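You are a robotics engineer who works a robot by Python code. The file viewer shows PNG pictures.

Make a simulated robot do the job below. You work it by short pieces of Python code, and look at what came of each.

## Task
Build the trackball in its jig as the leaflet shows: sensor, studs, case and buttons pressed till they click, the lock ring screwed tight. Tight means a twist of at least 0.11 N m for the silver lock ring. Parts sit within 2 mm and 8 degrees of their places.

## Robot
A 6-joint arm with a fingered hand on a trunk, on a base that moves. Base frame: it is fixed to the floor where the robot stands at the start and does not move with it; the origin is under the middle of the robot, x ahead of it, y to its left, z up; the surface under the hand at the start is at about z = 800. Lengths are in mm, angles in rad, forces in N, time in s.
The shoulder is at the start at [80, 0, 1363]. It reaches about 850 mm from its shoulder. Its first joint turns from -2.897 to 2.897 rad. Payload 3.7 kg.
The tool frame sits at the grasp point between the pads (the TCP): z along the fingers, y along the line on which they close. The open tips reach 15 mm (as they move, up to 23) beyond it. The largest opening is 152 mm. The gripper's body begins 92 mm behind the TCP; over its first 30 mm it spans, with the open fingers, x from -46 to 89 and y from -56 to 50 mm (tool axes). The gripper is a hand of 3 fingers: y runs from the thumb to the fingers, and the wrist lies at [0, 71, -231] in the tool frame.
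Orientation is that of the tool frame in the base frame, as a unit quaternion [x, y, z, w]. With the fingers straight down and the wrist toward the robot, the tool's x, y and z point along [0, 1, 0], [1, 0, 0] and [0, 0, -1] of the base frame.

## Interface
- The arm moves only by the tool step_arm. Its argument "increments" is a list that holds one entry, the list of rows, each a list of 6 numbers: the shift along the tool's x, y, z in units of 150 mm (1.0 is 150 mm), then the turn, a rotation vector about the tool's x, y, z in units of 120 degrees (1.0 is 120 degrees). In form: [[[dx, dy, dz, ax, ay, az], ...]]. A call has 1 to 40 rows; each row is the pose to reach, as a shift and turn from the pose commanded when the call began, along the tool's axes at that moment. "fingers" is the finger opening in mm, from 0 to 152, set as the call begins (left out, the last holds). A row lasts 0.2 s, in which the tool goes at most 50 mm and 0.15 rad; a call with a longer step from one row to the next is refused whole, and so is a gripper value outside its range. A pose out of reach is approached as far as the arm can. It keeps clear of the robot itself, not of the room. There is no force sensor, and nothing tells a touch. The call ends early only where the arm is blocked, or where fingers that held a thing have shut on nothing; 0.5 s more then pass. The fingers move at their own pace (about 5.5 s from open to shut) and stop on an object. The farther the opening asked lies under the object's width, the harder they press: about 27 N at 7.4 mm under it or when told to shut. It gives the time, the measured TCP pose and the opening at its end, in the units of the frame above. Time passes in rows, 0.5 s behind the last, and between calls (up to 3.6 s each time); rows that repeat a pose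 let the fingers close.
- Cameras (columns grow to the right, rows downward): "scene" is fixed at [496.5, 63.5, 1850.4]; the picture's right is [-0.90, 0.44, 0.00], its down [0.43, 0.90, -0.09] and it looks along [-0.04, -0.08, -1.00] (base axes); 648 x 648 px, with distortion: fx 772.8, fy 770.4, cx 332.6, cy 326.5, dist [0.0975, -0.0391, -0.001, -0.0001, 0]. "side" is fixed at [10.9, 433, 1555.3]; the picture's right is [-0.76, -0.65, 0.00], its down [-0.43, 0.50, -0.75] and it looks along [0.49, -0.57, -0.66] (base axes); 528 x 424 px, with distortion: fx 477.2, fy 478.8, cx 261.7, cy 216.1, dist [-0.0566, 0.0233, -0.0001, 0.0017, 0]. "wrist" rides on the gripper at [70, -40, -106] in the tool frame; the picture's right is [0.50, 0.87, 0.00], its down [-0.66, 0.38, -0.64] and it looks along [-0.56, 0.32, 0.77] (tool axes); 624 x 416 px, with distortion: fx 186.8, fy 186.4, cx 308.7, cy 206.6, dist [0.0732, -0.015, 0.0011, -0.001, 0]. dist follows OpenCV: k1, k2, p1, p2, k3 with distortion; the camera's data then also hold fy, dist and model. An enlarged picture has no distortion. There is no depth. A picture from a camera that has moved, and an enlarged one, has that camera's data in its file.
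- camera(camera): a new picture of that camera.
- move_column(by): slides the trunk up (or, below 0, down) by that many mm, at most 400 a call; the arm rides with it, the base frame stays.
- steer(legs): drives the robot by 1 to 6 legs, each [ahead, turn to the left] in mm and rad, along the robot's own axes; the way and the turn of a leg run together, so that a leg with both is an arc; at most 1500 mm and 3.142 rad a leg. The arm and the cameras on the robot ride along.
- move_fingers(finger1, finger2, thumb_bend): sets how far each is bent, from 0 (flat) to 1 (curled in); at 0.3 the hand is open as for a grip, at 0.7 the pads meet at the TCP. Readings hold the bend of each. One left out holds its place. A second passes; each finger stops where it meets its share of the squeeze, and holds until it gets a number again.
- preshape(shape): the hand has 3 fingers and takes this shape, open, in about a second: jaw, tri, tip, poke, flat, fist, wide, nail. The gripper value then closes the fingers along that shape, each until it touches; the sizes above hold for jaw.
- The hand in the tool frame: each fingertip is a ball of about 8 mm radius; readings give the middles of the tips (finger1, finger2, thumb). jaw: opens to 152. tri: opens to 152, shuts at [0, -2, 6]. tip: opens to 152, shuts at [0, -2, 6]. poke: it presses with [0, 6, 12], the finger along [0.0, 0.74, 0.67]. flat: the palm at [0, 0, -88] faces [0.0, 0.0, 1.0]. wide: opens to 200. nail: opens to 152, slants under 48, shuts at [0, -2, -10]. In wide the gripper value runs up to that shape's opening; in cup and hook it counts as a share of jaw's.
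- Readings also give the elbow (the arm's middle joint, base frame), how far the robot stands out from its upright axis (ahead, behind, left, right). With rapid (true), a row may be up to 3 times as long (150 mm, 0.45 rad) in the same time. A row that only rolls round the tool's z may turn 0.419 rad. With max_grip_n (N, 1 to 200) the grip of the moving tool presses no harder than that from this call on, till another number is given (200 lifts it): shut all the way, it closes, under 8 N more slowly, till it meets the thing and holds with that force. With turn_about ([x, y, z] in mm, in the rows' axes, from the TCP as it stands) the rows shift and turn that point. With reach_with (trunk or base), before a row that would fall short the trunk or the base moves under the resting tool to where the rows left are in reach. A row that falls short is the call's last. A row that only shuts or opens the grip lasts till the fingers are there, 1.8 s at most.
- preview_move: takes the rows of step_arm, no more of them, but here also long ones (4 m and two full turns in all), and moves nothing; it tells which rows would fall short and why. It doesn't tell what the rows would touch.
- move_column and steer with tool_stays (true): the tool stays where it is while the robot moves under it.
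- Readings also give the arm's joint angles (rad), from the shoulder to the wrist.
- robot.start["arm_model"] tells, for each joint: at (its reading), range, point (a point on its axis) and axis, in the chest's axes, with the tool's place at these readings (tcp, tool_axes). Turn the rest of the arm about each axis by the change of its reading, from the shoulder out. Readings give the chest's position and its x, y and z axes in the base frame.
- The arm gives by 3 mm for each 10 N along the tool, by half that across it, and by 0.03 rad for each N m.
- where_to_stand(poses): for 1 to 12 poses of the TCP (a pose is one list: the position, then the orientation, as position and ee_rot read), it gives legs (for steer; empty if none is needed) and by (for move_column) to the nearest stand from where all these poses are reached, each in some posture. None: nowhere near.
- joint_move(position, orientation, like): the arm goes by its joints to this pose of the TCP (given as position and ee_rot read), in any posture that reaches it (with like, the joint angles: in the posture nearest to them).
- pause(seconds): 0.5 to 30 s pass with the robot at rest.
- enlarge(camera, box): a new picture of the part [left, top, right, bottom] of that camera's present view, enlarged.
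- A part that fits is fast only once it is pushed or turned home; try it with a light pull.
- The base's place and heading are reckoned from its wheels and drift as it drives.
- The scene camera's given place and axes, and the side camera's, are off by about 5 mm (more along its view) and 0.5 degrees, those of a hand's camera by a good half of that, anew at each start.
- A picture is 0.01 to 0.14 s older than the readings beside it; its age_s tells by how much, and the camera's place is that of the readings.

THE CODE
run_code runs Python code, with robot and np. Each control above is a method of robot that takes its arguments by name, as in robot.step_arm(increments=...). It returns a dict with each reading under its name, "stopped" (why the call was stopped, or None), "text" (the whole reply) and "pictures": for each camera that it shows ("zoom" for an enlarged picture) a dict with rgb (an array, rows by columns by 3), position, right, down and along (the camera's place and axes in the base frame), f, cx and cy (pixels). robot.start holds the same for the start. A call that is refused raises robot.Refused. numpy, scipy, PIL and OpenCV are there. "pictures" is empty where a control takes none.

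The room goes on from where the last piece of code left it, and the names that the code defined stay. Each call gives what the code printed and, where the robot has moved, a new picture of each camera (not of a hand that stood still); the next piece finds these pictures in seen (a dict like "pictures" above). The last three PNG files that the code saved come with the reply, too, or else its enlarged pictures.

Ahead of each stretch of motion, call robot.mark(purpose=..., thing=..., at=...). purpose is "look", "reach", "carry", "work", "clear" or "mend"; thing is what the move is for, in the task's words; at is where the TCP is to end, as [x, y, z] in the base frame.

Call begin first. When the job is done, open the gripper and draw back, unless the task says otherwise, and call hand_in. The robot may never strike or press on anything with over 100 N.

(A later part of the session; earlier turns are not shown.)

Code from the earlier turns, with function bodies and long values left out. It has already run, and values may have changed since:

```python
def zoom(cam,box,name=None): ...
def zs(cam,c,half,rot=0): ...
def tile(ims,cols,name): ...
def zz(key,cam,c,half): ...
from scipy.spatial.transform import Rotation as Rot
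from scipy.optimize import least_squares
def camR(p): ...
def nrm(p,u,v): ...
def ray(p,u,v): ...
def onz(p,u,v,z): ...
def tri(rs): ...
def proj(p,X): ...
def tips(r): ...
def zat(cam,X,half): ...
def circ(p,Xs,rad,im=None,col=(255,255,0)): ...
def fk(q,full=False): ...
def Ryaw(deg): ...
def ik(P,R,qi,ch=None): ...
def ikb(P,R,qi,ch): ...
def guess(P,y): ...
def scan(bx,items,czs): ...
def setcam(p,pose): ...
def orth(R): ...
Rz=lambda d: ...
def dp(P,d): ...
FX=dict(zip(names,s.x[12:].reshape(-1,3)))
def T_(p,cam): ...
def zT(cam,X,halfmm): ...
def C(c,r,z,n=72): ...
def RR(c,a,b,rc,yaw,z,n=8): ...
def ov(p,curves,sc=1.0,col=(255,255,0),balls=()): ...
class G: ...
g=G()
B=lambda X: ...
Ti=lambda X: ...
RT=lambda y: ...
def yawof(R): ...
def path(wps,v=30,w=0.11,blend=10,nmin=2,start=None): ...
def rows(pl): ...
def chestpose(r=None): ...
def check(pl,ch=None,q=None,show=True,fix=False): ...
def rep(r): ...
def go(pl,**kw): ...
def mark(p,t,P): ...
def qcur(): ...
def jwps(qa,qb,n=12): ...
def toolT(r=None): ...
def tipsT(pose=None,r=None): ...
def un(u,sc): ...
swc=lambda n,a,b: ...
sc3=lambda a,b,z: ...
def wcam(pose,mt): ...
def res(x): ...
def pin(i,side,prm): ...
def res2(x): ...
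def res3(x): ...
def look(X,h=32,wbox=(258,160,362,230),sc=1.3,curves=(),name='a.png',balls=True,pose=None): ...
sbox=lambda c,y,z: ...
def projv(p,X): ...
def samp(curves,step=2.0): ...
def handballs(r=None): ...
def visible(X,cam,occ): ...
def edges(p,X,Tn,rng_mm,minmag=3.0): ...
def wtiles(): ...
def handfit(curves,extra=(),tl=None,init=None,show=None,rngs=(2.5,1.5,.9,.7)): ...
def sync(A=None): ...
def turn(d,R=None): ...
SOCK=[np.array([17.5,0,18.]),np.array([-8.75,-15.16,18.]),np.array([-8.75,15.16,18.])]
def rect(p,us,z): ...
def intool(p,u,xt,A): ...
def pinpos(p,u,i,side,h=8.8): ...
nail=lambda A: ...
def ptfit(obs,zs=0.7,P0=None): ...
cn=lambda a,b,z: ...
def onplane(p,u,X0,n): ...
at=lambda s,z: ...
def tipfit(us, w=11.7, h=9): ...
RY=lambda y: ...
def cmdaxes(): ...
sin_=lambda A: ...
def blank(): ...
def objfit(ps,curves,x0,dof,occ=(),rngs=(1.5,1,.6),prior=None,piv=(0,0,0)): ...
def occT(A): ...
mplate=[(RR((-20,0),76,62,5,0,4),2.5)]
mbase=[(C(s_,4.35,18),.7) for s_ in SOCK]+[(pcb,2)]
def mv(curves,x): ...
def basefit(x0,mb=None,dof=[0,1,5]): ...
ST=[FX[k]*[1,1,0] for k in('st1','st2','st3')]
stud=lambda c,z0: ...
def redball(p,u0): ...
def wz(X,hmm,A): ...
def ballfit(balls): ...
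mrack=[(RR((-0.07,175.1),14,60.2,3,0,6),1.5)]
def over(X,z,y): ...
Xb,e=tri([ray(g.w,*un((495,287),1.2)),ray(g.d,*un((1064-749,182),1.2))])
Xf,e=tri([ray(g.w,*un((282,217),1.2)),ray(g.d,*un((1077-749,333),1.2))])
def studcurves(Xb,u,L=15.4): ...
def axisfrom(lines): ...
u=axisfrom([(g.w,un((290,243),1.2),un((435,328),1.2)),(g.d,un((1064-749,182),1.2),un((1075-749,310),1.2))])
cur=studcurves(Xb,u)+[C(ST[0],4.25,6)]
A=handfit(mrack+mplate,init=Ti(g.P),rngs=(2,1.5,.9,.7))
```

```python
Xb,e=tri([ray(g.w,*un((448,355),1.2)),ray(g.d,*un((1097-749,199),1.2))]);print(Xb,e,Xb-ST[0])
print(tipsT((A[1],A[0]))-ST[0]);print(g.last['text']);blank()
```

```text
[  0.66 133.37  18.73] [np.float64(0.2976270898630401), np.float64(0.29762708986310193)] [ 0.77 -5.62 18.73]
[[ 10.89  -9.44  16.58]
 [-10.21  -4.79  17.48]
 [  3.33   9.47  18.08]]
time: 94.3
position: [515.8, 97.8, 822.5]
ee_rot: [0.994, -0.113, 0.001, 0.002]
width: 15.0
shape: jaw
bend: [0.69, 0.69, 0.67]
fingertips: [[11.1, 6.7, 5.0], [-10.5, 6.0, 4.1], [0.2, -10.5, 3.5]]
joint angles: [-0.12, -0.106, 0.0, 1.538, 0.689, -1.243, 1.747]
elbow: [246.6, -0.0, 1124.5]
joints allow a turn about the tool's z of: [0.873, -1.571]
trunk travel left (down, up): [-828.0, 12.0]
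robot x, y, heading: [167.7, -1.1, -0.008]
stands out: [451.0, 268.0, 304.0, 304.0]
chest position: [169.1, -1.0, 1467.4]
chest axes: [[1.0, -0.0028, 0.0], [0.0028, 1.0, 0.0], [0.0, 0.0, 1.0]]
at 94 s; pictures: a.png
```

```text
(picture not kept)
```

```python
sync()
r=go(path([(B(A[1]+[-0.7,4.8,-0.6]),g.R)],v=1.2))
A=handfit(mrack+mplate,init=Ti(g.P),rngs=(2,1.5,.9,.7))
look(ST[0]+[0,0,15],curves=stud(ST[0],0)[1:],pose=(A[1],A[0]),balls=False,h=20,wbox=(278,168,340,209),sc=1.2)
```

```text
t 95.8 stopped None | T pos [ -0.35 140.97  21.43] yaw -100.87 | meas-cmd [-0.82 -1.98  0.45] [-0.24 -0.09  0.13] 
   w 14.4 [0.69, 0.69, 0.67] [[11.1, 6.7, 5.0], [-10.5, 6.0, 4.1], [0.2, -10.5, 3.5]] q [-0.141, -0.108, 0.0, 1.541, 0.686, -1.23, 1.765] chest [169.1, -1.3, 1467.4]
hand [ -0.01 142.99  21.97] yaw -100.58 zaxis(deg) [ 0.12 -0.04] | -cmd [-0.41  0.01  0.99] -read [0.35 2.02 0.54] [ 0.2  -0.02  0.09] n 199 med 0.07
at 96 s; pictures: scene, wrist, side, a.png
```

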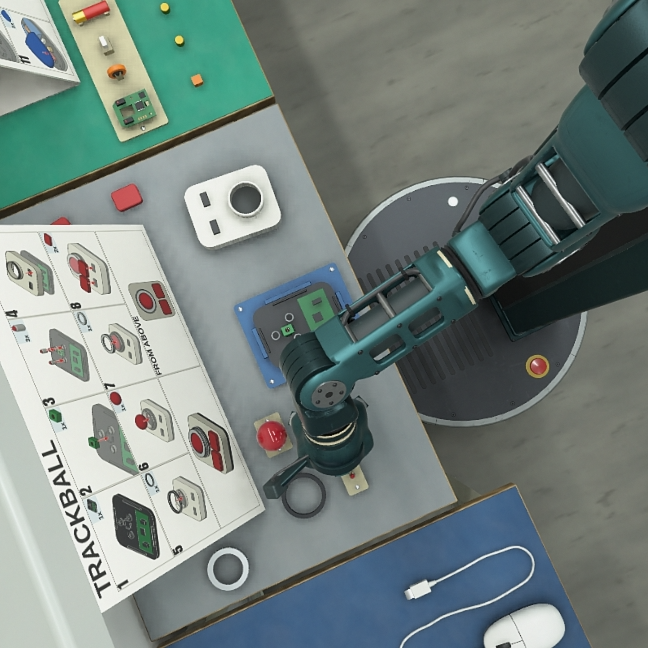

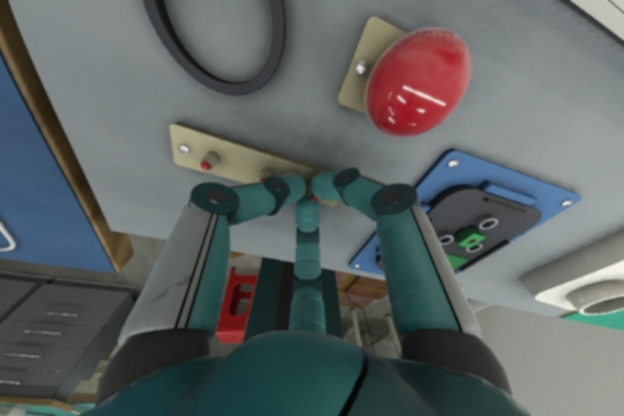

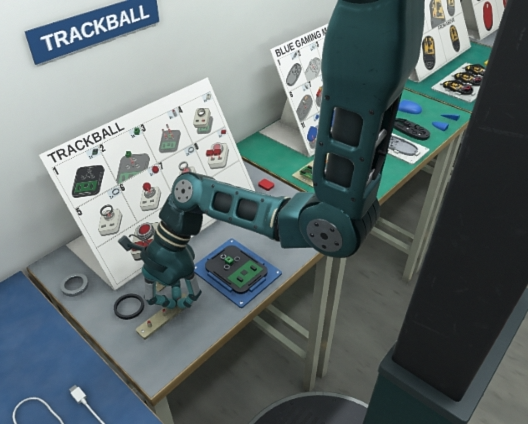

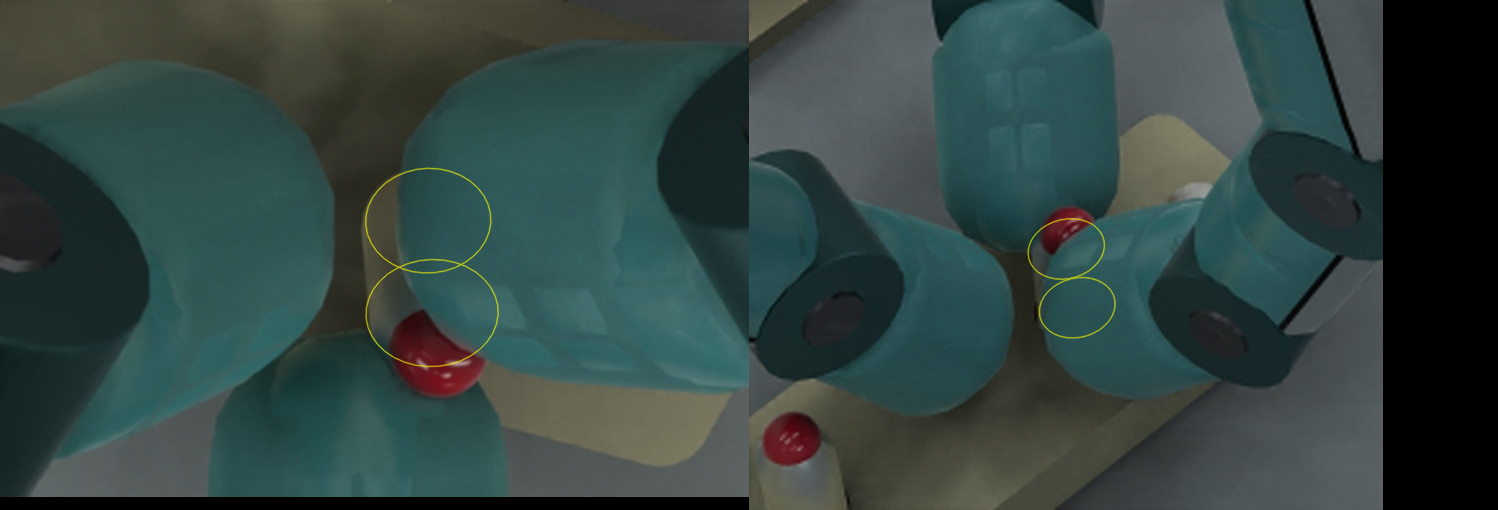

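```python
def mf(a,b=None,c=None):
    r=robot.move_fingers(finger1=a,finger2=a if b is None else b,thumb_bend=a if c is None else c);g.last=r
    t=np.array(r['fingertips']);print('mf',r['stopped'],r['bend'],'r',np.hypot(t[:,0],t[:,1]),'z',t[:,2],'w',r['width']);return r
mf(0.655)
g.To=g.To-g.TR@np.array([-0.2,0,0.7])
r=go(path([(over(ST[0],20.9,-101),g.R)],v=3),max_grip_n=8)
A=handfit(mrack+mplate,init=Ti(g.P),rngs=(2,1.5,.9,.7))
look(ST[0]+[0,0,15],curves=stud(ST[0],0)[1:],pose=(A[1],A[0]),balls=True,h=20,wbox=(278,168,340,209),sc=1.2)
```

```text
mf None [0.66, 0.66, 0.64] r [17.07 17.6  19.4 ] z [4.2 4.4 5.9] w 16.8
t 98.5 stopped None | T pos [ -0.34 137.87  22.53] yaw -100.76 | meas-cmd [-0.43 -0.58  1.63] [-0.03 -0.23  0.24] 
   w 15.2 [0.66, 0.66, 0.66] [[14.5, 9.0, 4.2], [-16.2, 8.9, 4.3], [0.4, -18.1, 7.1]] q [-0.124, -0.11, 0.0, 1.541, 0.693, -1.239, 1.745] chest [167.3, 0.9, 1467.9]
hand [ -0.12 139.37  21.6 ] yaw -100.58 zaxis(deg) [0.17 0.14] | -cmd [-0.19  0.9   0.7 ] -read [ 0.22  1.5  -0.92] [ 0.16  0.06 -0.02] n 211 med 0.07
at 98 s; pictures: scene, wrist, side, a.png
```

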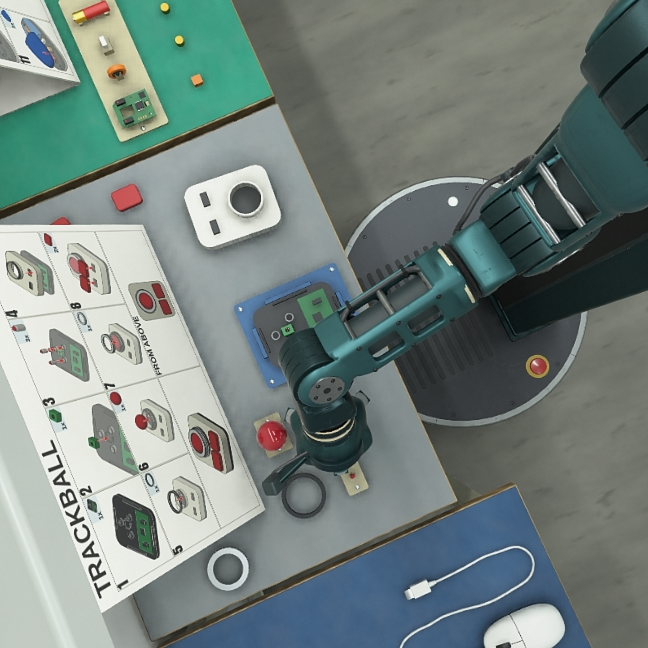

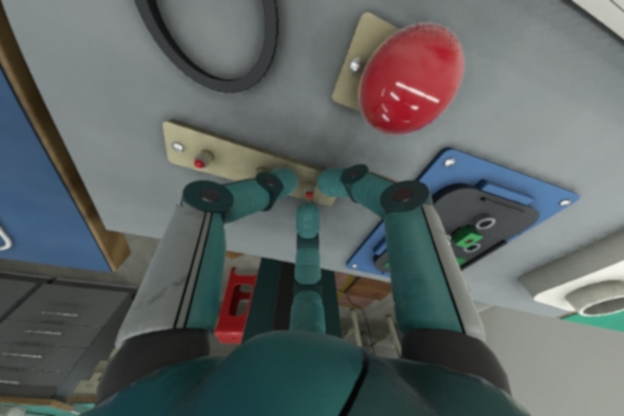

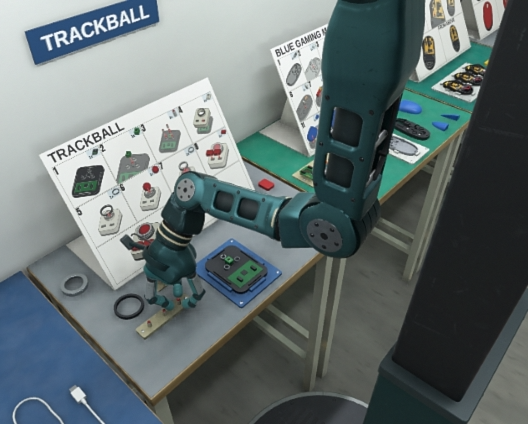

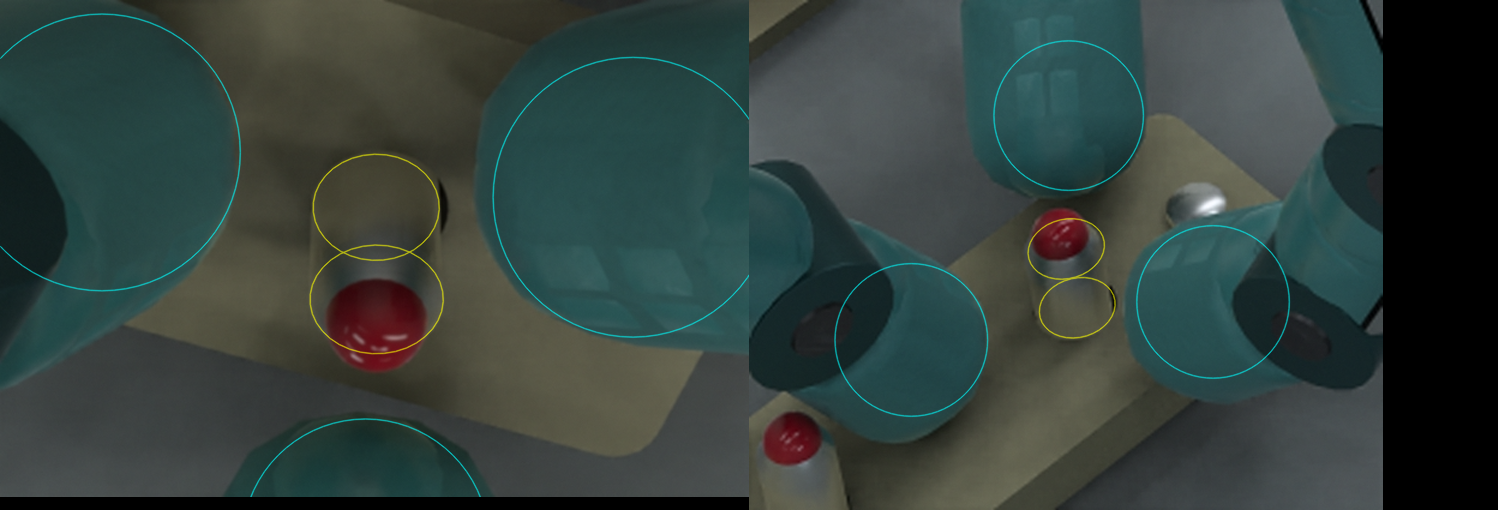

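```python
sync()
r=go([(B(A[1]+[0.3,-0.8,-1.2]),g.R)])
mf(0.683)
A=handfit(mrack+mplate,init=Ti(g.P),rngs=(2,1.5,.9,.7))
look(ST[0]+[0,0,15],curves=stud(ST[0],0)[1:],pose=(A[1],A[0]),balls=True,h=20,wbox=(278,168,340,209),sc=1.2)
```

```text
t 99.1 stopped None | T pos [ -1.23 138.85  22.73] yaw -100.76 | meas-cmd [-1.4   0.33  2.33] [ 0.1  -0.13  0.24] 
   w 16.1 [0.66, 0.66, 0.64] [[14.5, 9.0, 4.2], [-16.2, 8.9, 4.3], [0.2, -18.2, 6.9]] q [-0.12, -0.11, 0.0, 1.538, 0.695, -1.239, 1.742] chest [167.6, 0.9, 1467.8]
mf None [0.68, 0.69, 0.66] r [11.94 12.3  15.9 ] z [6.4 4.4 5.9] w 9.5
hand [ -0.16 138.72  21.42] yaw -100.6 zaxis(deg) [0.16 0.21] | -cmd [-0.34  0.15  1.02] -read [ 0.53  0.85 -1.51] [ 0.11  0.08 -0.04] n 202 med 0.05
at 100 s; pictures: scene, wrist, side, a.png
```

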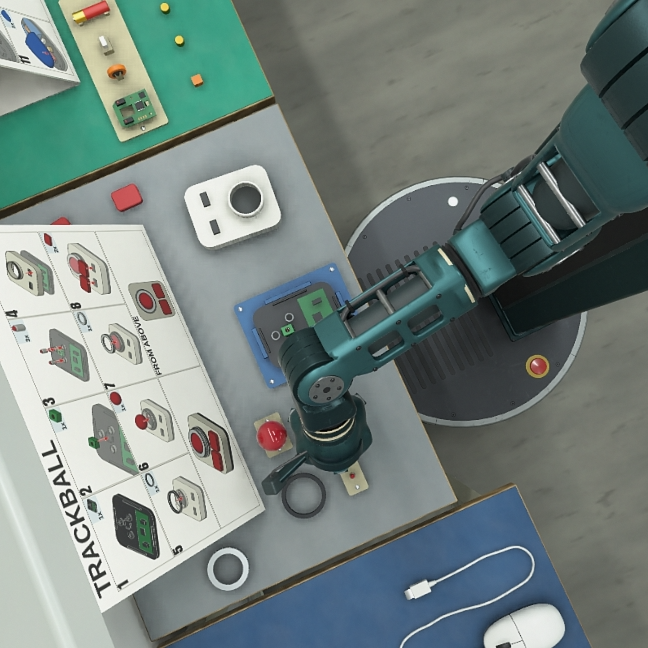

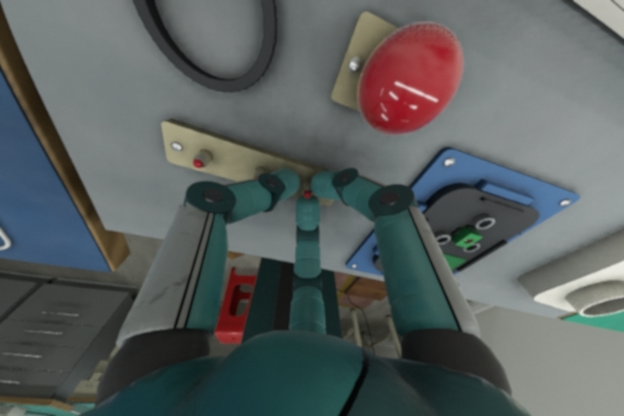

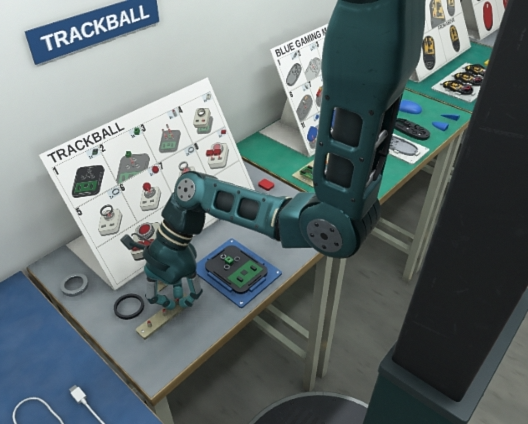

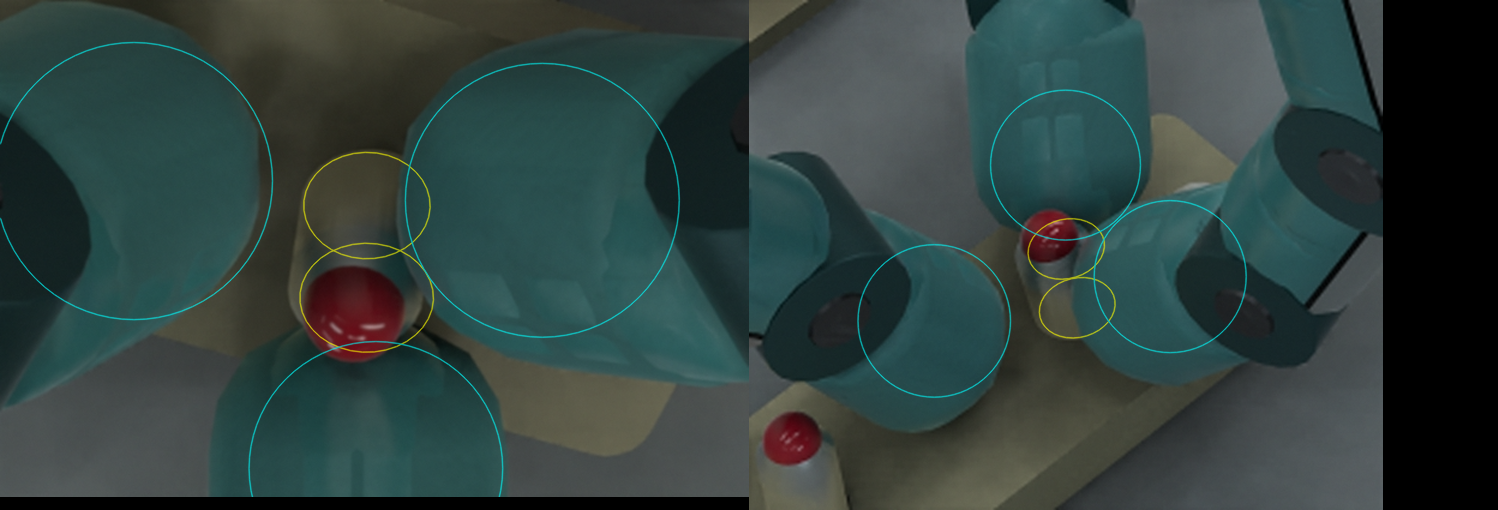

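```python
r=go([(g.P+[-0.3,-0.3,1.4],g.R)])
r=robot.move_fingers(thumb_bend=0.69);g.last=r;rep(r)
A=handfit(mrack+mplate,init=Ti(g.P),rngs=(2,1.5,.9,.7))
look(ST[0]+[0,0,15],curves=stud(ST[0],0)[1:],pose=(A[1],A[0]),balls=True,h=20,wbox=(278,168,340,209),sc=1.2)
```

```text
t 101.1 stopped None | T pos [ -1.6  135.33  23.33] yaw -100.76 | meas-cmd [-1.6  -2.87  1.53] [-0.13 -0.1   0.24] 
   w 9.3 [0.68, 0.68, 0.66] [[9.3, 6.1, 5.7], [-10.0, 5.9, 6.3], [0.3, -15.9, 5.9]] q [-0.115, -0.113, 0.0, 1.546, 0.691, -1.246, 1.742] chest [167.8, 0.8, 1467.8]
t 102.4 stopped None | T pos [ -1.41 135.44  23.73] yaw -100.76 | meas-cmd [-1.4  -2.77  1.93] [-0.25 -0.2   0.24] 
   w 4.0 [0.68, 0.67, 0.68] [[10.2, 6.6, 7.7], [-11.5, 5.8, 6.7], [-0.4, -9.8, 5.1]] q [-0.117, -0.112, 0.0, 1.546, 0.689, -1.246, 1.744] chest [167.6, 0.7, 1467.8]
hand [ -0.84 136.88  22.05] yaw -100.56 zaxis(deg) [ 0.05 -0.06] | -cmd [-0.73 -1.38  0.24] -read [ 0.57  1.44 -1.69] [ 0.18  0.16 -0.  ] n 218 med 0.07
at 102 s; pictures: scene, wrist, side, a.png
```

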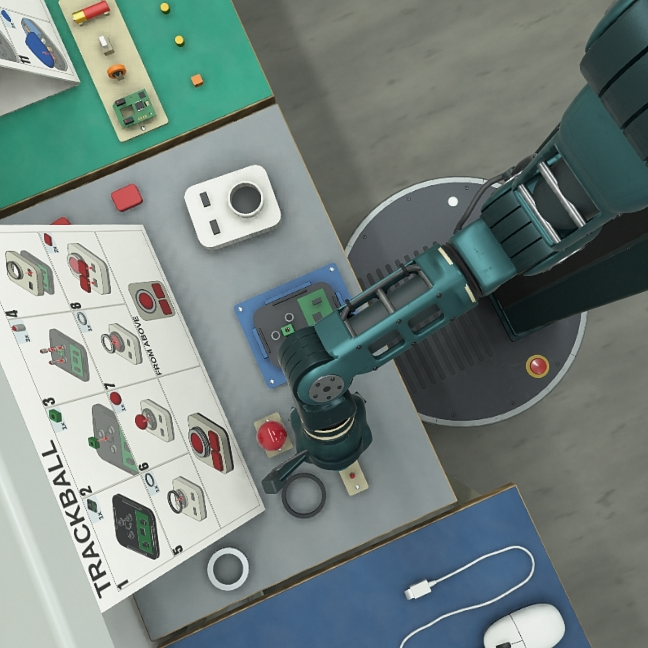

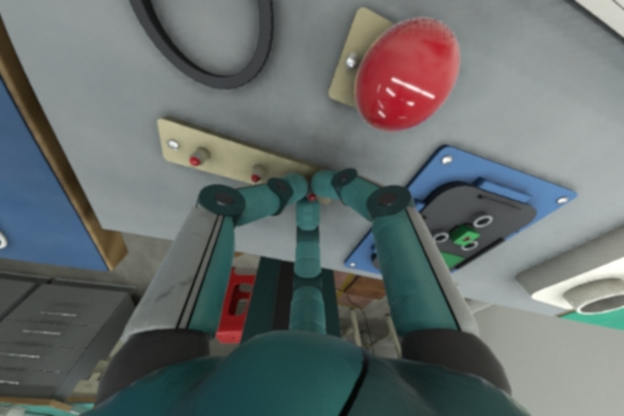

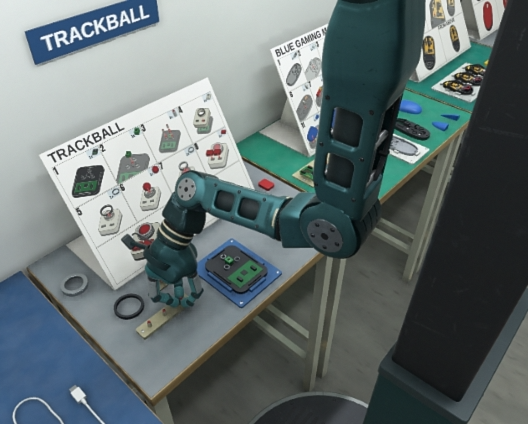

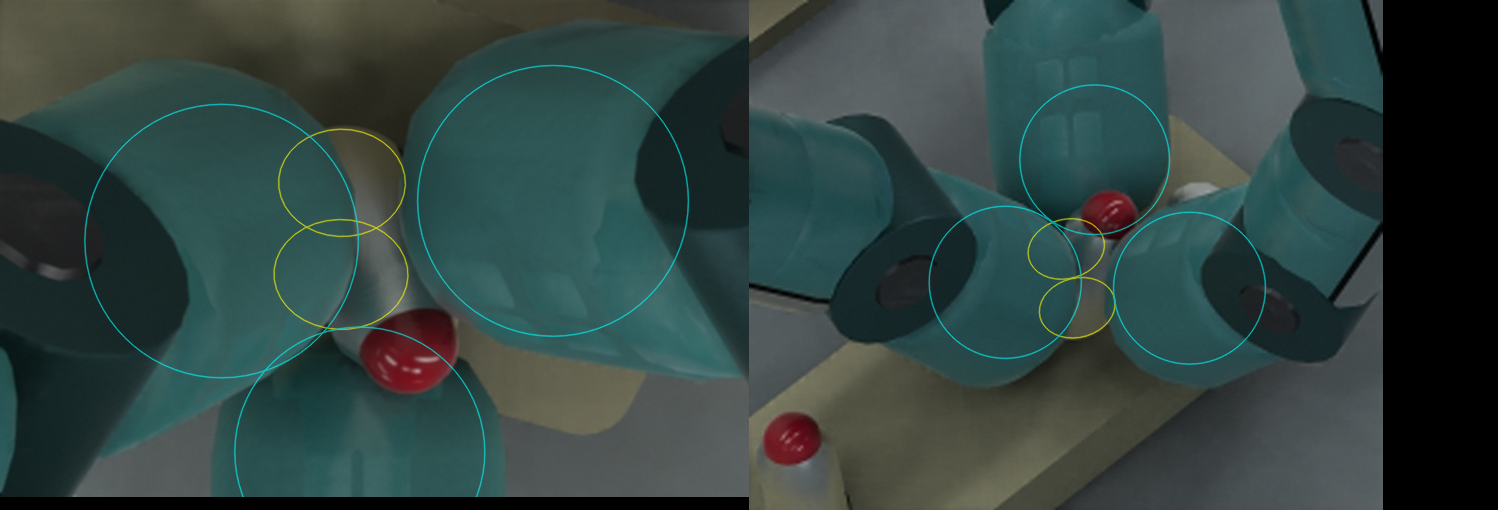

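```python
Xb,e=tri([ray(g.w,*un((409,346),1.2)),ray(g.d,*un((1109-749,218),1.2))]);print(Xb,e,Xb-ST[0])
sync()
dv=-(Xb-ST[0]);dv[2]=-0.4
r=go(path([(B(A[1]+dv*0.9),g.R)],v=1.2))
A=handfit(mrack+mplate,init=Ti(g.P),rngs=(2,1.5,.9,.7))
look(ST[0]+[0,0,15],curves=stud(ST[0],0)[1:],pose=(A[1],A[0]),balls=False,h=20,wbox=(278,168,340,209),sc=1.2)
```

```text
[ -2.01 134.15  18.4 ] [np.float64(0.16713639233092312), np.float64(0.16713639233087071)] [-1.9  -4.84 18.4 ]
t 103.8 stopped None | T pos [ -1.01 138.71  24.18] yaw -100.76 | meas-cmd [-1.97 -2.47  2.49] [-0.24 -0.09  0.24] 
   w 4.1 [0.68, 0.68, 0.69] [[9.4, 6.1, 6.7], [-10.4, 6.8, 6.3], [0.3, -10.1, 5.9]] q [-0.134, -0.106, 0.0, 1.539, 0.688, -1.236, 1.758] chest [167.3, 0.4, 1467.9]
hand [  0.28 141.01  21.71] yaw -100.57 zaxis(deg) [ 0.07 -0.06] | -cmd [-0.59 -0.23  0.02] -read [ 1.29  2.3  -2.47] [ 0.18  0.02 -0.01] n 199 med 0.07
at 104 s; pictures: scene, wrist, side, a.png
```

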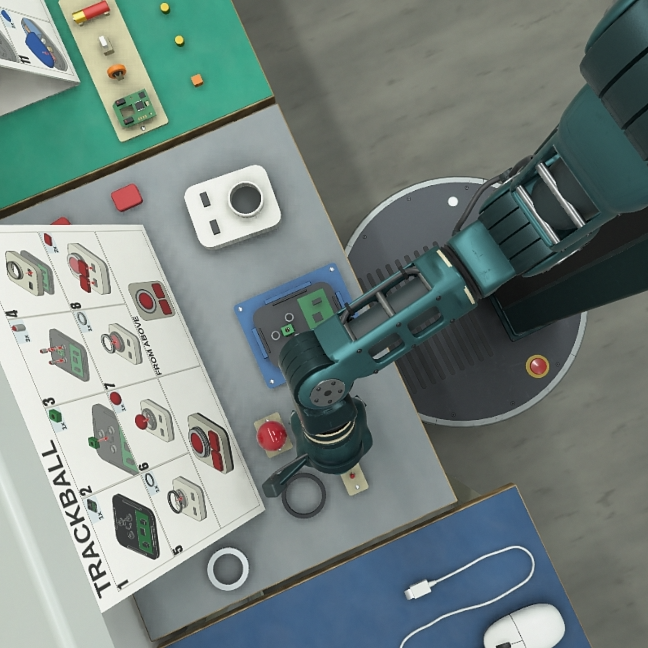

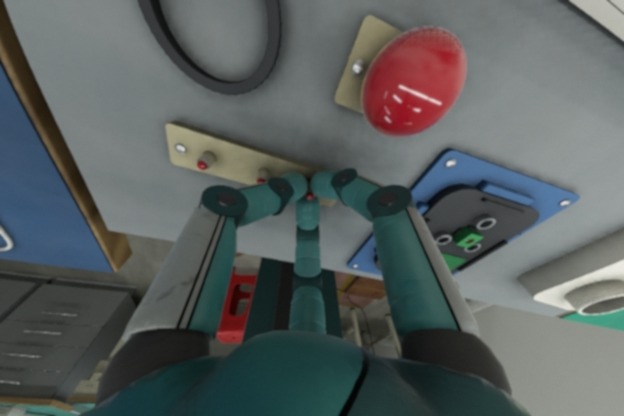

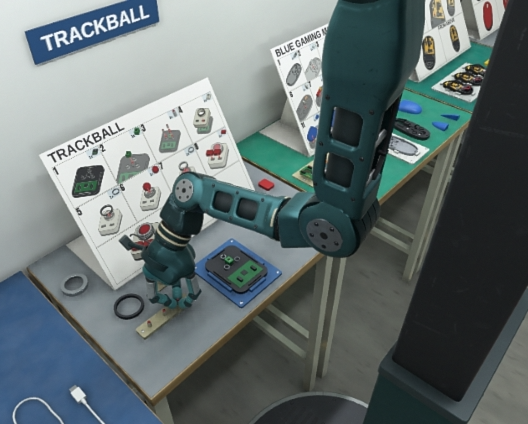

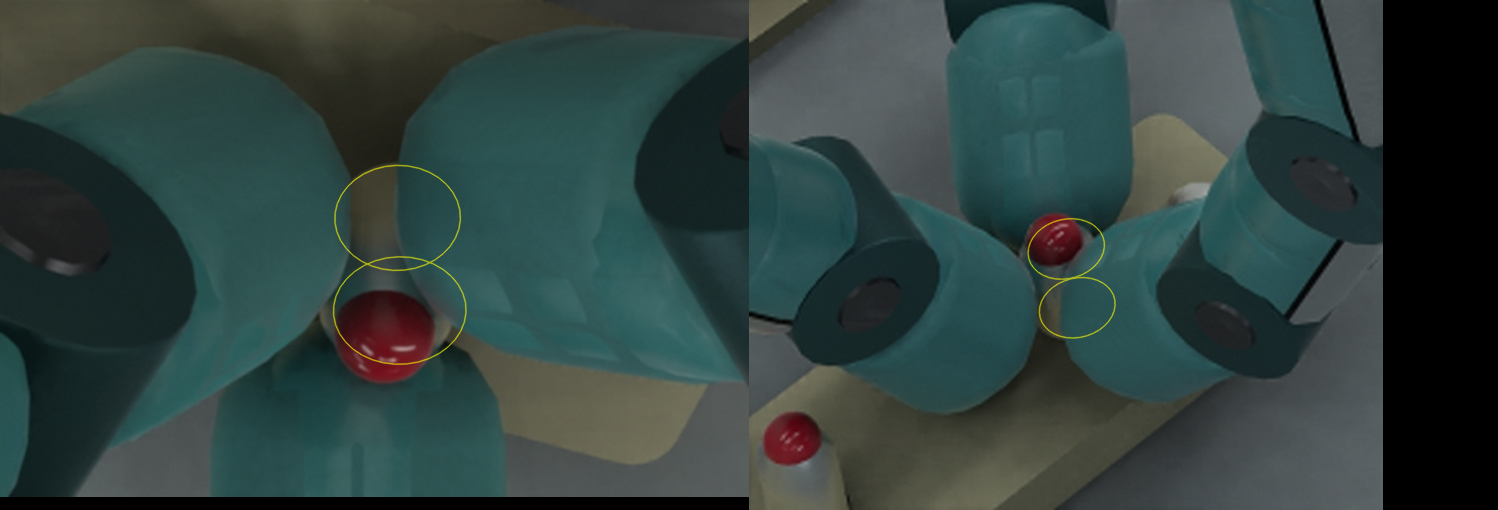

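```python
Xb,e=tri([ray(g.w,*un((385,334),1.2)),ray(g.d,*un((1055-749,240),1.2))]);print(Xb-ST[0])
sync()
mark('carry','stud',B([17.5,0,31]))
r=go(path([(g.P+[0,0,20],g.R)],v=7))
A=handfit(mrack+mplate,init=Ti(g.P),rngs=(2,1.5,.9,.7))
look(A[1]-[0,0,10],curves=[],pose=(A[1],A[0]),balls=False,h=20,wbox=(278,168,340,209),sc=1.2)
```

```text
[-0.07  1.02 18.56]
t 105.1 stopped None | T pos [ -1.17 140.49  42.8 ] yaw -100.76 | meas-cmd [-1.47 -0.47  1.09] [-0.24 -0.09  0.24] 
   w 5.0 [0.68, 0.67, 0.69] [[10.7, 6.3, 7.0], [-10.7, 6.7, 7.1], [0.3, -10.1, 5.9]] q [-0.14, -0.12, 0.0, 1.625, 0.672, -1.288, 1.81] chest [167.8, 0.9, 1467.8]
hand [ -0.23 139.97  40.16] yaw -100.42 zaxis(deg) [ 0.19 -0.41] | -cmd [-0.51 -1.04 -1.55] -read [ 0.94 -0.52 -2.64] [-0.18 -0.09  0.14] n 227 med 0.07
at 105 s; pictures: scene, wrist, side, a.png
```

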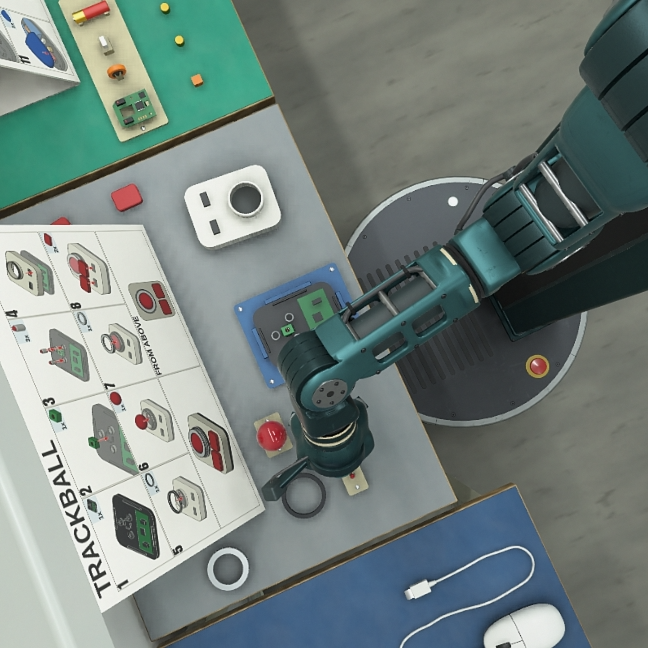

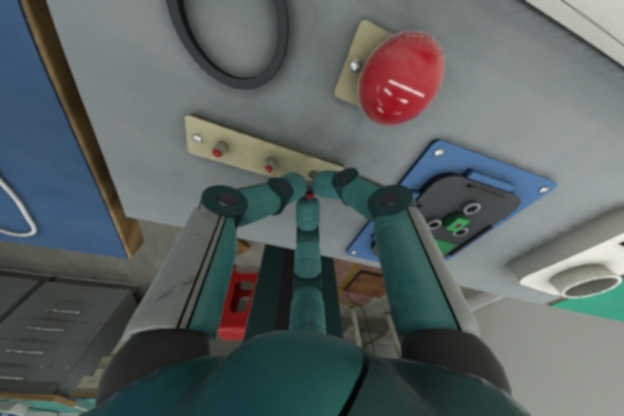

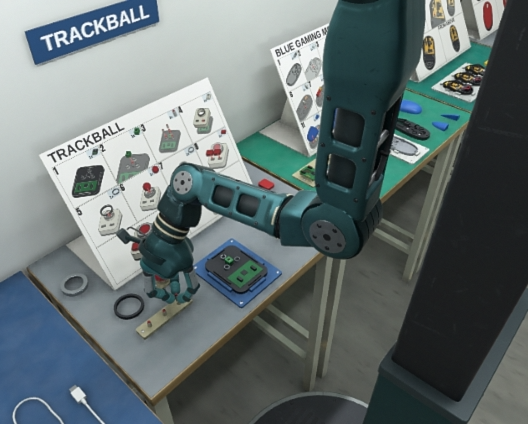

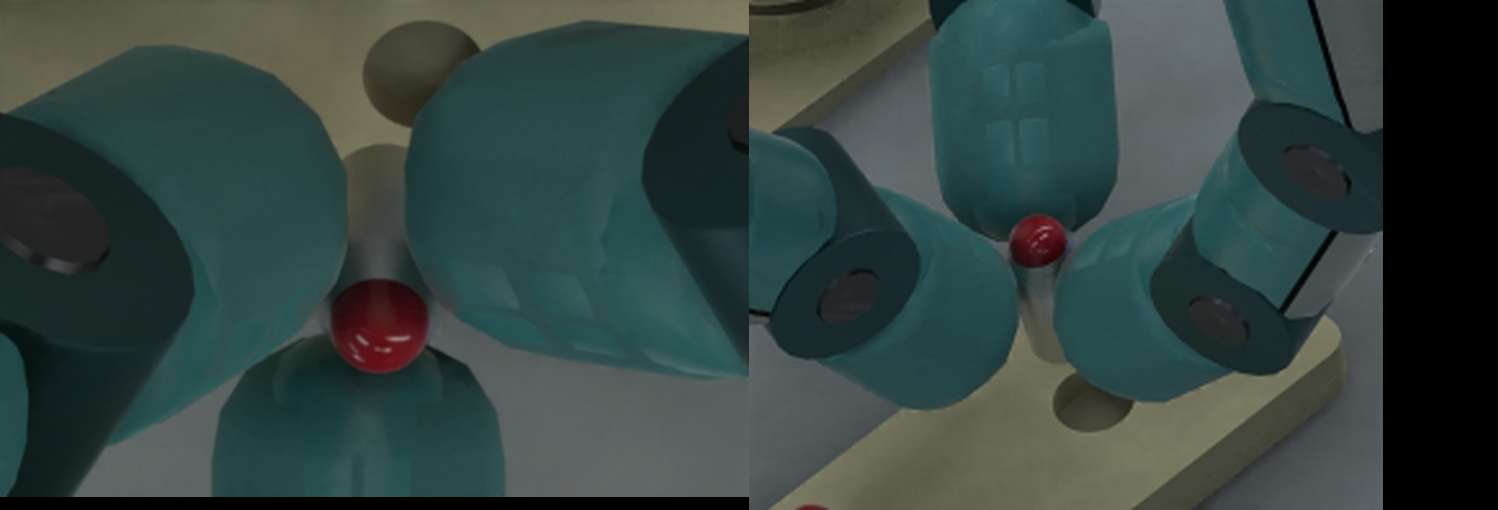

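```python
def studfit(bw,bd,fw,fdd,sc=1.2,off=749,L=15.4):
    Xb,e=tri([ray(g.w,*un(bw,sc)),ray(g.d,*un((bd[0]-off,bd[1]),sc))])
    rs=[ray(g.w,*un(u,sc)) for u in fw]+[ray(g.d,*un((u[0]-off,u[1]),sc)) for u in fdd]
    def f(x):
        u=np.array([x[0],x[1],1]);u/=np.linalg.norm(u);F=Xb-u*x[2]
        return [np.linalg.norm(o+d*((F-o)@u)/(d@u)-F)-3.95 for o,d in rs]+[(x[2]-L)*.3]
    s=least_squares(f,[0,0,L]);u=np.r_[s.x[:2],1];u/=np.linalg.norm(u);F=Xb-u*s.x[2]
    print('ball',Xb,np.round(e,2),'foot',F,'tilt',np.degrees(u[:2]),'L',s.x[2],s.fun)
    g.SB=g.A[0].T@(Xb-g.A[1]);g.SF=g.A[0].T@(F-g.A[1]);print('in tool',g.SB,g.SF)
studfit((380,326),(1038,241),[(342,158),(362,148),(385,144),(406,147)],[(1030,353),(1043,361),(1057,363),(1066,362)])
ps=[zT('side',[0,0,18],30),zT('side',[-47,0,14],48),zT('scene',[-10,-10,14],45)]
g.bx=objfit(ps,mbase,[0,0,0,0,0,0],[0,1,5]);blank()
```

```text
ball [ -0.29 140.74  36.19] [1.61 1.61] foot [ -2.11 141.4   20.93] tilt [ 6.77 -2.48] L 15.384117242035815 [-1.52 -0.48  0.58  1.45  0.89  0.51  0.14 -0.12 -0.  ]
in tool [-0.21 -0.77  3.96] [-2.19 -1.2  19.21]
fit [ 0.48 -0.26  0.    0.    0.    0.09] n [139, 222, 147] med 0.12
at 105 s; pictures: a.png
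```

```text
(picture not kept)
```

```python
A=ballfit([(FX[k],3) for k in('st2','st3')]+[(FX['ball'],20)])
A=handfit(mrack+mplate+mv(mbase,g.bx),init=A[1],rngs=(1.2,.9,.7))
g.w=setcam(g.w,wcam(A,g.mt))
studfit((380,326),(1038,241),[(342,158),(362,148),(385,144),(406,147)],[(1030,353),(1043,361),(1057,363),(1066,362)]);blank()
```

```text
hand [  0.05 143.42  40.3 ] -cmd [-0.23  2.41 -1.41] res [ 0.06  0.07  0.   -0.03 -0.08 -0.06]
hand [  0.07 142.96  40.48] yaw -100.53 zaxis(deg) [-0.03 -0.06] | -cmd [-0.21  1.96 -1.23] -read [ 1.24  2.48 -2.32] [0.17 0.13 0.03] n 295 med 0.1
ball [ -0.58 142.31  36.37] [0.23 0.23] foot [ -1.5  141.9   21.23] tilt [3.51 1.53] L 15.175322336766866 [-0.27 -0.19  0.02  0.22  0.28  0.12  0.   -0.06 -0.07]
in tool [-0.51  0.76  4.11] [-1.34  1.31 19.25]
at 105 s; pictures: a.png
```

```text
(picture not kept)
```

```python
sync()
def sock(i): return Rz(g.bx[5])@SOCK[i]+g.bx[:3]
def footat(X,z,R): return (B([X[0],X[1],z])-R@g.SF,R)
def upright(y,k=0.7):
    R=RT(y);u=R@(g.SB-g.SF);u/=np.linalg.norm(u);return Rot.from_rotvec(np.cross(u,[0,0,1])*k).as_matrix()@R
def ok(pl):
    t=robot.preview_move(increments=rows(pl))['text'];assert t.startswith('every'),t
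    return pl
Rn=upright(-63)
pl=path([footat([-1,125],27,g.R),footat([-6,20],27,upright(-80)),footat(sock(1),26,upright(-68)),footat(sock(1),21.5,Rn)],v=20,blend=3)
check(pl[::2]+pl[-1:])
mark('carry','stud',footat(sock(1),12.4,Rn)[0])
r=go(ok(pl))
def jigfit(rngs=(3.5,2,1.2,.9,.7),**k): return handfit(mv(mbase,g.bx)+mplate,init=k.pop('init',Ti(g.P)),rngs=rngs,**k)
def showstud(i):
    A=g.A;F=A[1]+A[0]@g.SF;Xb=A[1]+A[0]@g.SB;print('foot-socket',F-sock(i),'ball-socket',Xb-sock(i))
    look(sock(i)+[0,0,5],curves=studcurves(Xb,Xb-F,15.2)[1:]+[C(sock(i),4.3,18)],pose=(A[1],A[0]),balls=False,h=24,wbox=(273,160,345,208),sc=1.2)
A=jigfit();showstud(1)
```

```text
[  0.26 136.48  42.69] -101 tilt 0.0 [-0.1  -0.12  1.63  0.68 -1.31  1.79] 0.0 0.69
[ -0.84 101.88  46.26] -96 tilt 0.6 [ 0.04 -0.12  1.64  0.71 -1.46  1.61] 0.0 0.54
[-3.   64.76 46.29] -89 tilt 1.5 [ 0.19 -0.09  1.61  0.71 -1.64  1.39] 0.0 0.37
[-5.16 27.63 46.31] -81 tilt 2.5 [ 0.33 -0.05  1.57  0.67 -1.79  1.17] 0.0 0.21
[-7.51 -7.36 45.51] -70 tilt 2.6 [ 0.43  0.01  1.49  0.58 -1.95  0.92] 0.0 0.05
[ -8.09 -14.43  40.81] -63 tilt 2.6 [ 0.43  0.05  1.44  0.52 -2.    0.78] 0.0 0.01
[ -8.09 -14.43  40.81] -63 tilt 2.6 [ 0.43  0.05  1.44  0.52 -2.    0.78] 0.0 0.01
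t 107.8 stopped None | T pos [ -9.27 -13.55  41.57] yaw -62.8 | meas-cmd [-1.16  0.92  0.75] [-0.04 -0.12  0.17] 
   w 5.0 [0.68, 0.67, 0.69] [[10.7, 6.3, 7.0], [-10.7, 6.7, 7.1], [0.3, -10.1, 5.9]] q [0.426, 0.035, 0.0, 1.452, 0.522, -2.002, 0.785] chest [167.8, 1.0, 1467.8]
hand [ -6.65 -13.68  40.59] yaw -62.7 zaxis(deg) [1.34 2.27] | -cmd [ 1.43  0.75 -0.23] -read [ 2.62 -0.13 -0.98] [ 0.    0.07 -0.09] n 277 med 0.08
foot-socket [1.45 0.74 3.27] ball-socket [ 1.59  1.01 18.45]
at 108 s; pictures: scene, wrist, side, a.png
```

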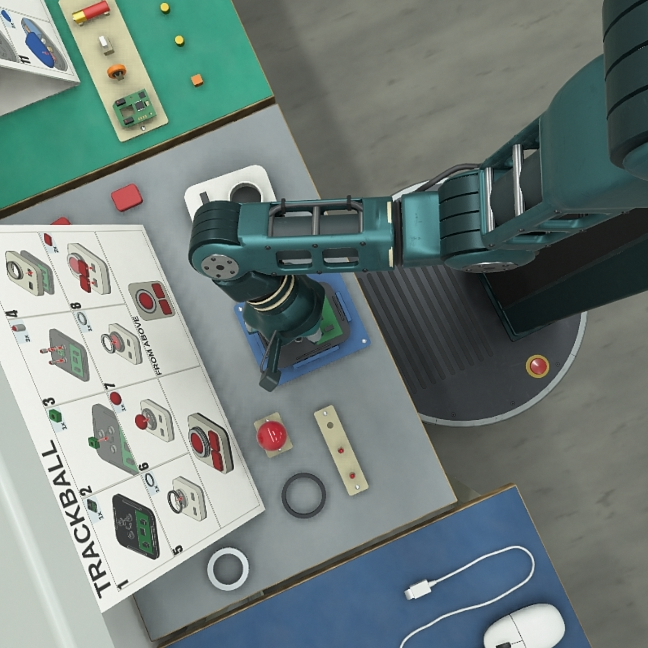

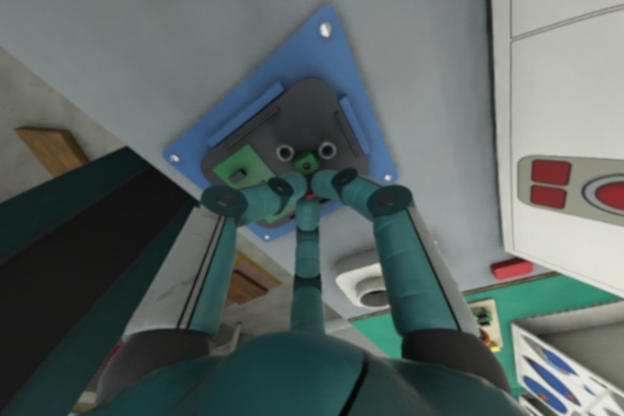

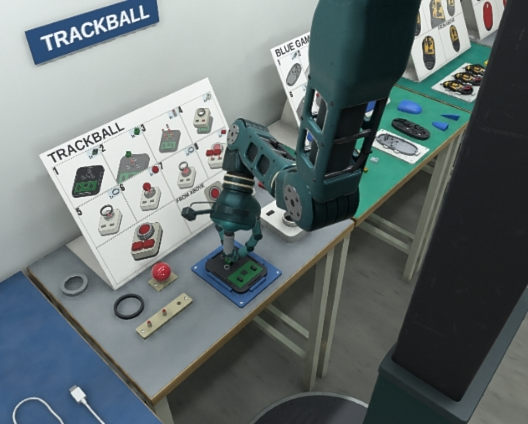

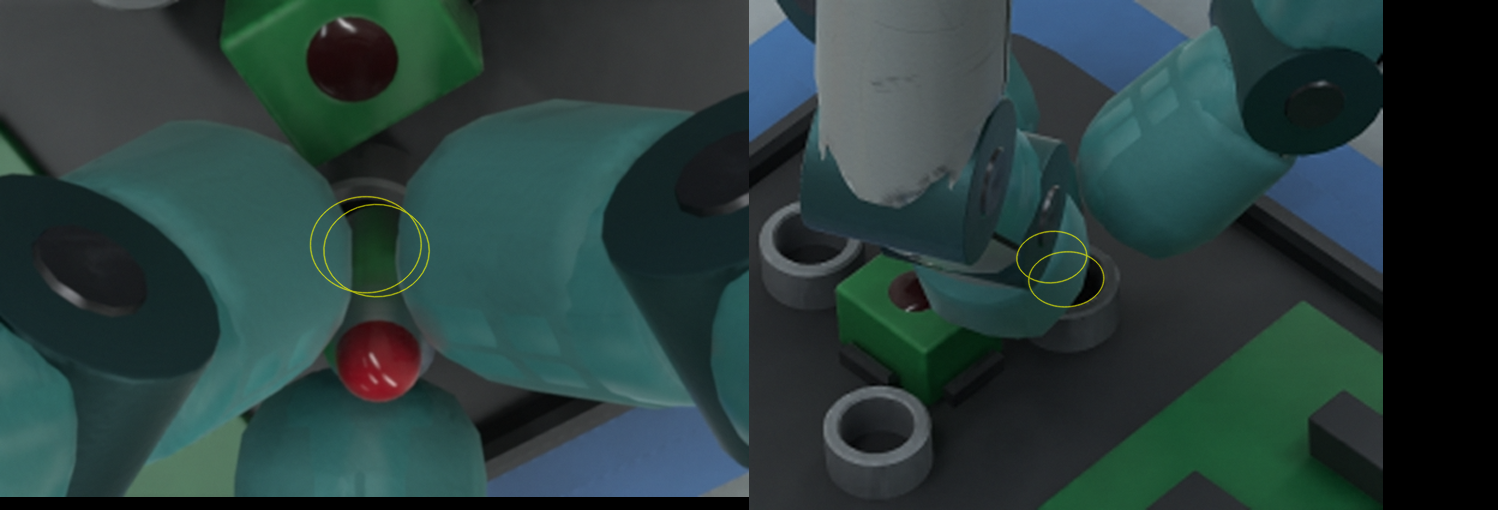

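```python
def nudge(d,v=2,**k):
    return go(path([(g.P+g.TR@np.array(d,float),g.R)],v=v),**k)
def footerr(i): A=g.A;return A[1]+A[0]@g.SF-sock(i)
e=footerr(1);sync();d=np.r_[-0.7*e[:2],1.0-e[2]];nudge(d);A=jigfit();print(d,footerr(1)-e,footerr(1));blank()
```

```text
t 108.9 stopped None | T pos [ -9.35 -15.46  39.44] yaw -62.91 | meas-cmd [-1.72 -1.2   1.13] [-0.03 -0.12  0.06] 
   w 5.0 [0.68, 0.67, 0.69] [[10.7, 6.3, 7.0], [-10.7, 6.7, 7.1], [0.3, -10.1, 5.9]] q [0.433, 0.033, 0.0, 1.445, 0.517, -1.997, 0.777] chest [168.1, -1.2, 1468.2]
hand [ -8.31 -15.37  38.44] yaw -62.73 zaxis(deg) [1.37 2.28] | -cmd [-0.64 -1.17  0.13] -read [ 1.04  0.09 -1.  ] [ 0.01  0.05 -0.01] n 273 med 0.07
[-1.02 -0.52 -2.27] [-1.65 -1.68 -2.15] [-0.19 -0.95  1.13]
at 109 s; pictures: scene, wrist, side, a.png
```

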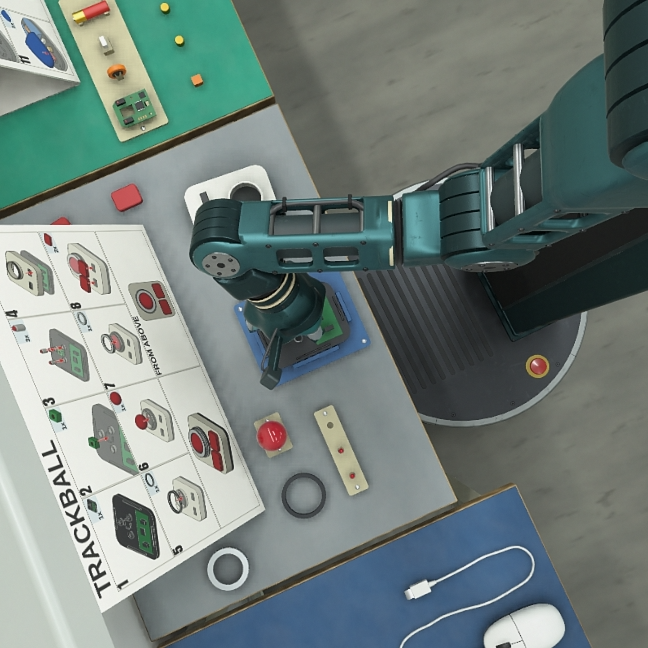

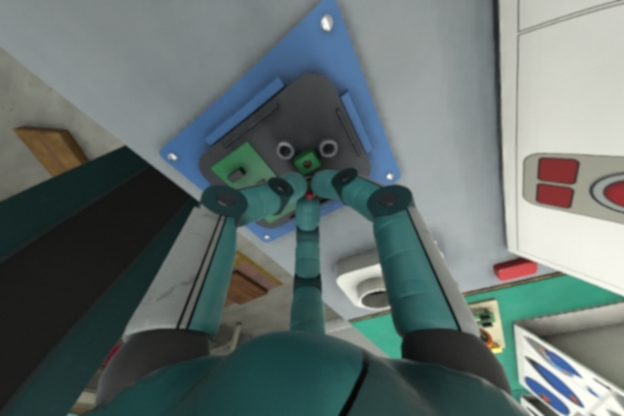

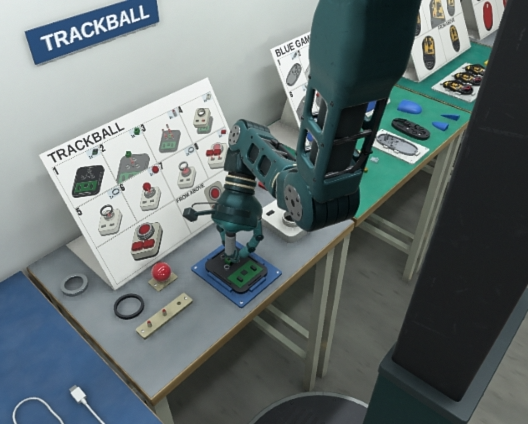

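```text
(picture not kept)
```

```python
A=jigfit();print(footerr(1))
r=robot.camera(camera='wrist');print(r['text'][:600])
A=jigfit();print(footerr(1));blank()
```

```text
hand [ -8.31 -15.36  38.44] yaw -62.73 zaxis(deg) [1.37 2.27] | -cmd [-0.64 -1.17  0.13] -read [ 1.04  0.09 -1.  ] [ 0.01  0.05 -0.02] n 273 med 0.07
[-0.19 -0.95  1.13]
taken
hand [ -8.32 -15.37  38.43] yaw -62.74 zaxis(deg) [1.37 2.28] | -cmd [-0.64 -1.18  0.12] -read [ 1.03  0.09 -1.01] [ 0.02  0.05 -0.02] n 273 med 0.08
[-0.2  -0.95  1.12]
at 109 s; pictures: a.png
```

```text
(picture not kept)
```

```python
def nudge(d,v=2,n=3,**k):
    return go(path([(g.P+g.TR@np.array(d,float),g.R)],v=v,nmin=n),**k)
e=footerr(1);sync();d=np.r_[-0.8*e[:2],0.5-e[2]];nudge(d);A=jigfit();print(d,footerr(1)-e,footerr(1));blank()
```

```text
t 109.8 stopped None | T pos [ -9.59 -16.62  38.06] yaw -62.91 | meas-cmd [-1.51 -1.95  0.25] [-0.03 -0.12  0.06] 
   w 4.9 [0.68, 0.67, 0.69] [[10.7, 6.3, 7.0], [-10.7, 6.7, 7.1], [0.3, -10.1, 5.9]] q [0.433, 0.037, 0.0, 1.436, 0.515, -1.993, 0.773] chest [167.9, -1.2, 1468.2]
hand [ -7.58 -15.62  37.46] yaw -62.72 zaxis(deg) [1.36 2.26] | -cmd [ 0.57 -1.01 -0.36] -read [ 2.01  1.   -0.6 ] [-0.01  0.06 -0.  ] n 273 med 0.07
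[ 0.16  0.76 -0.62] [ 0.73 -0.25 -0.97] [ 0.53 -1.2   0.14]
at 110 s; pictures: scene, wrist, side, a.png
```

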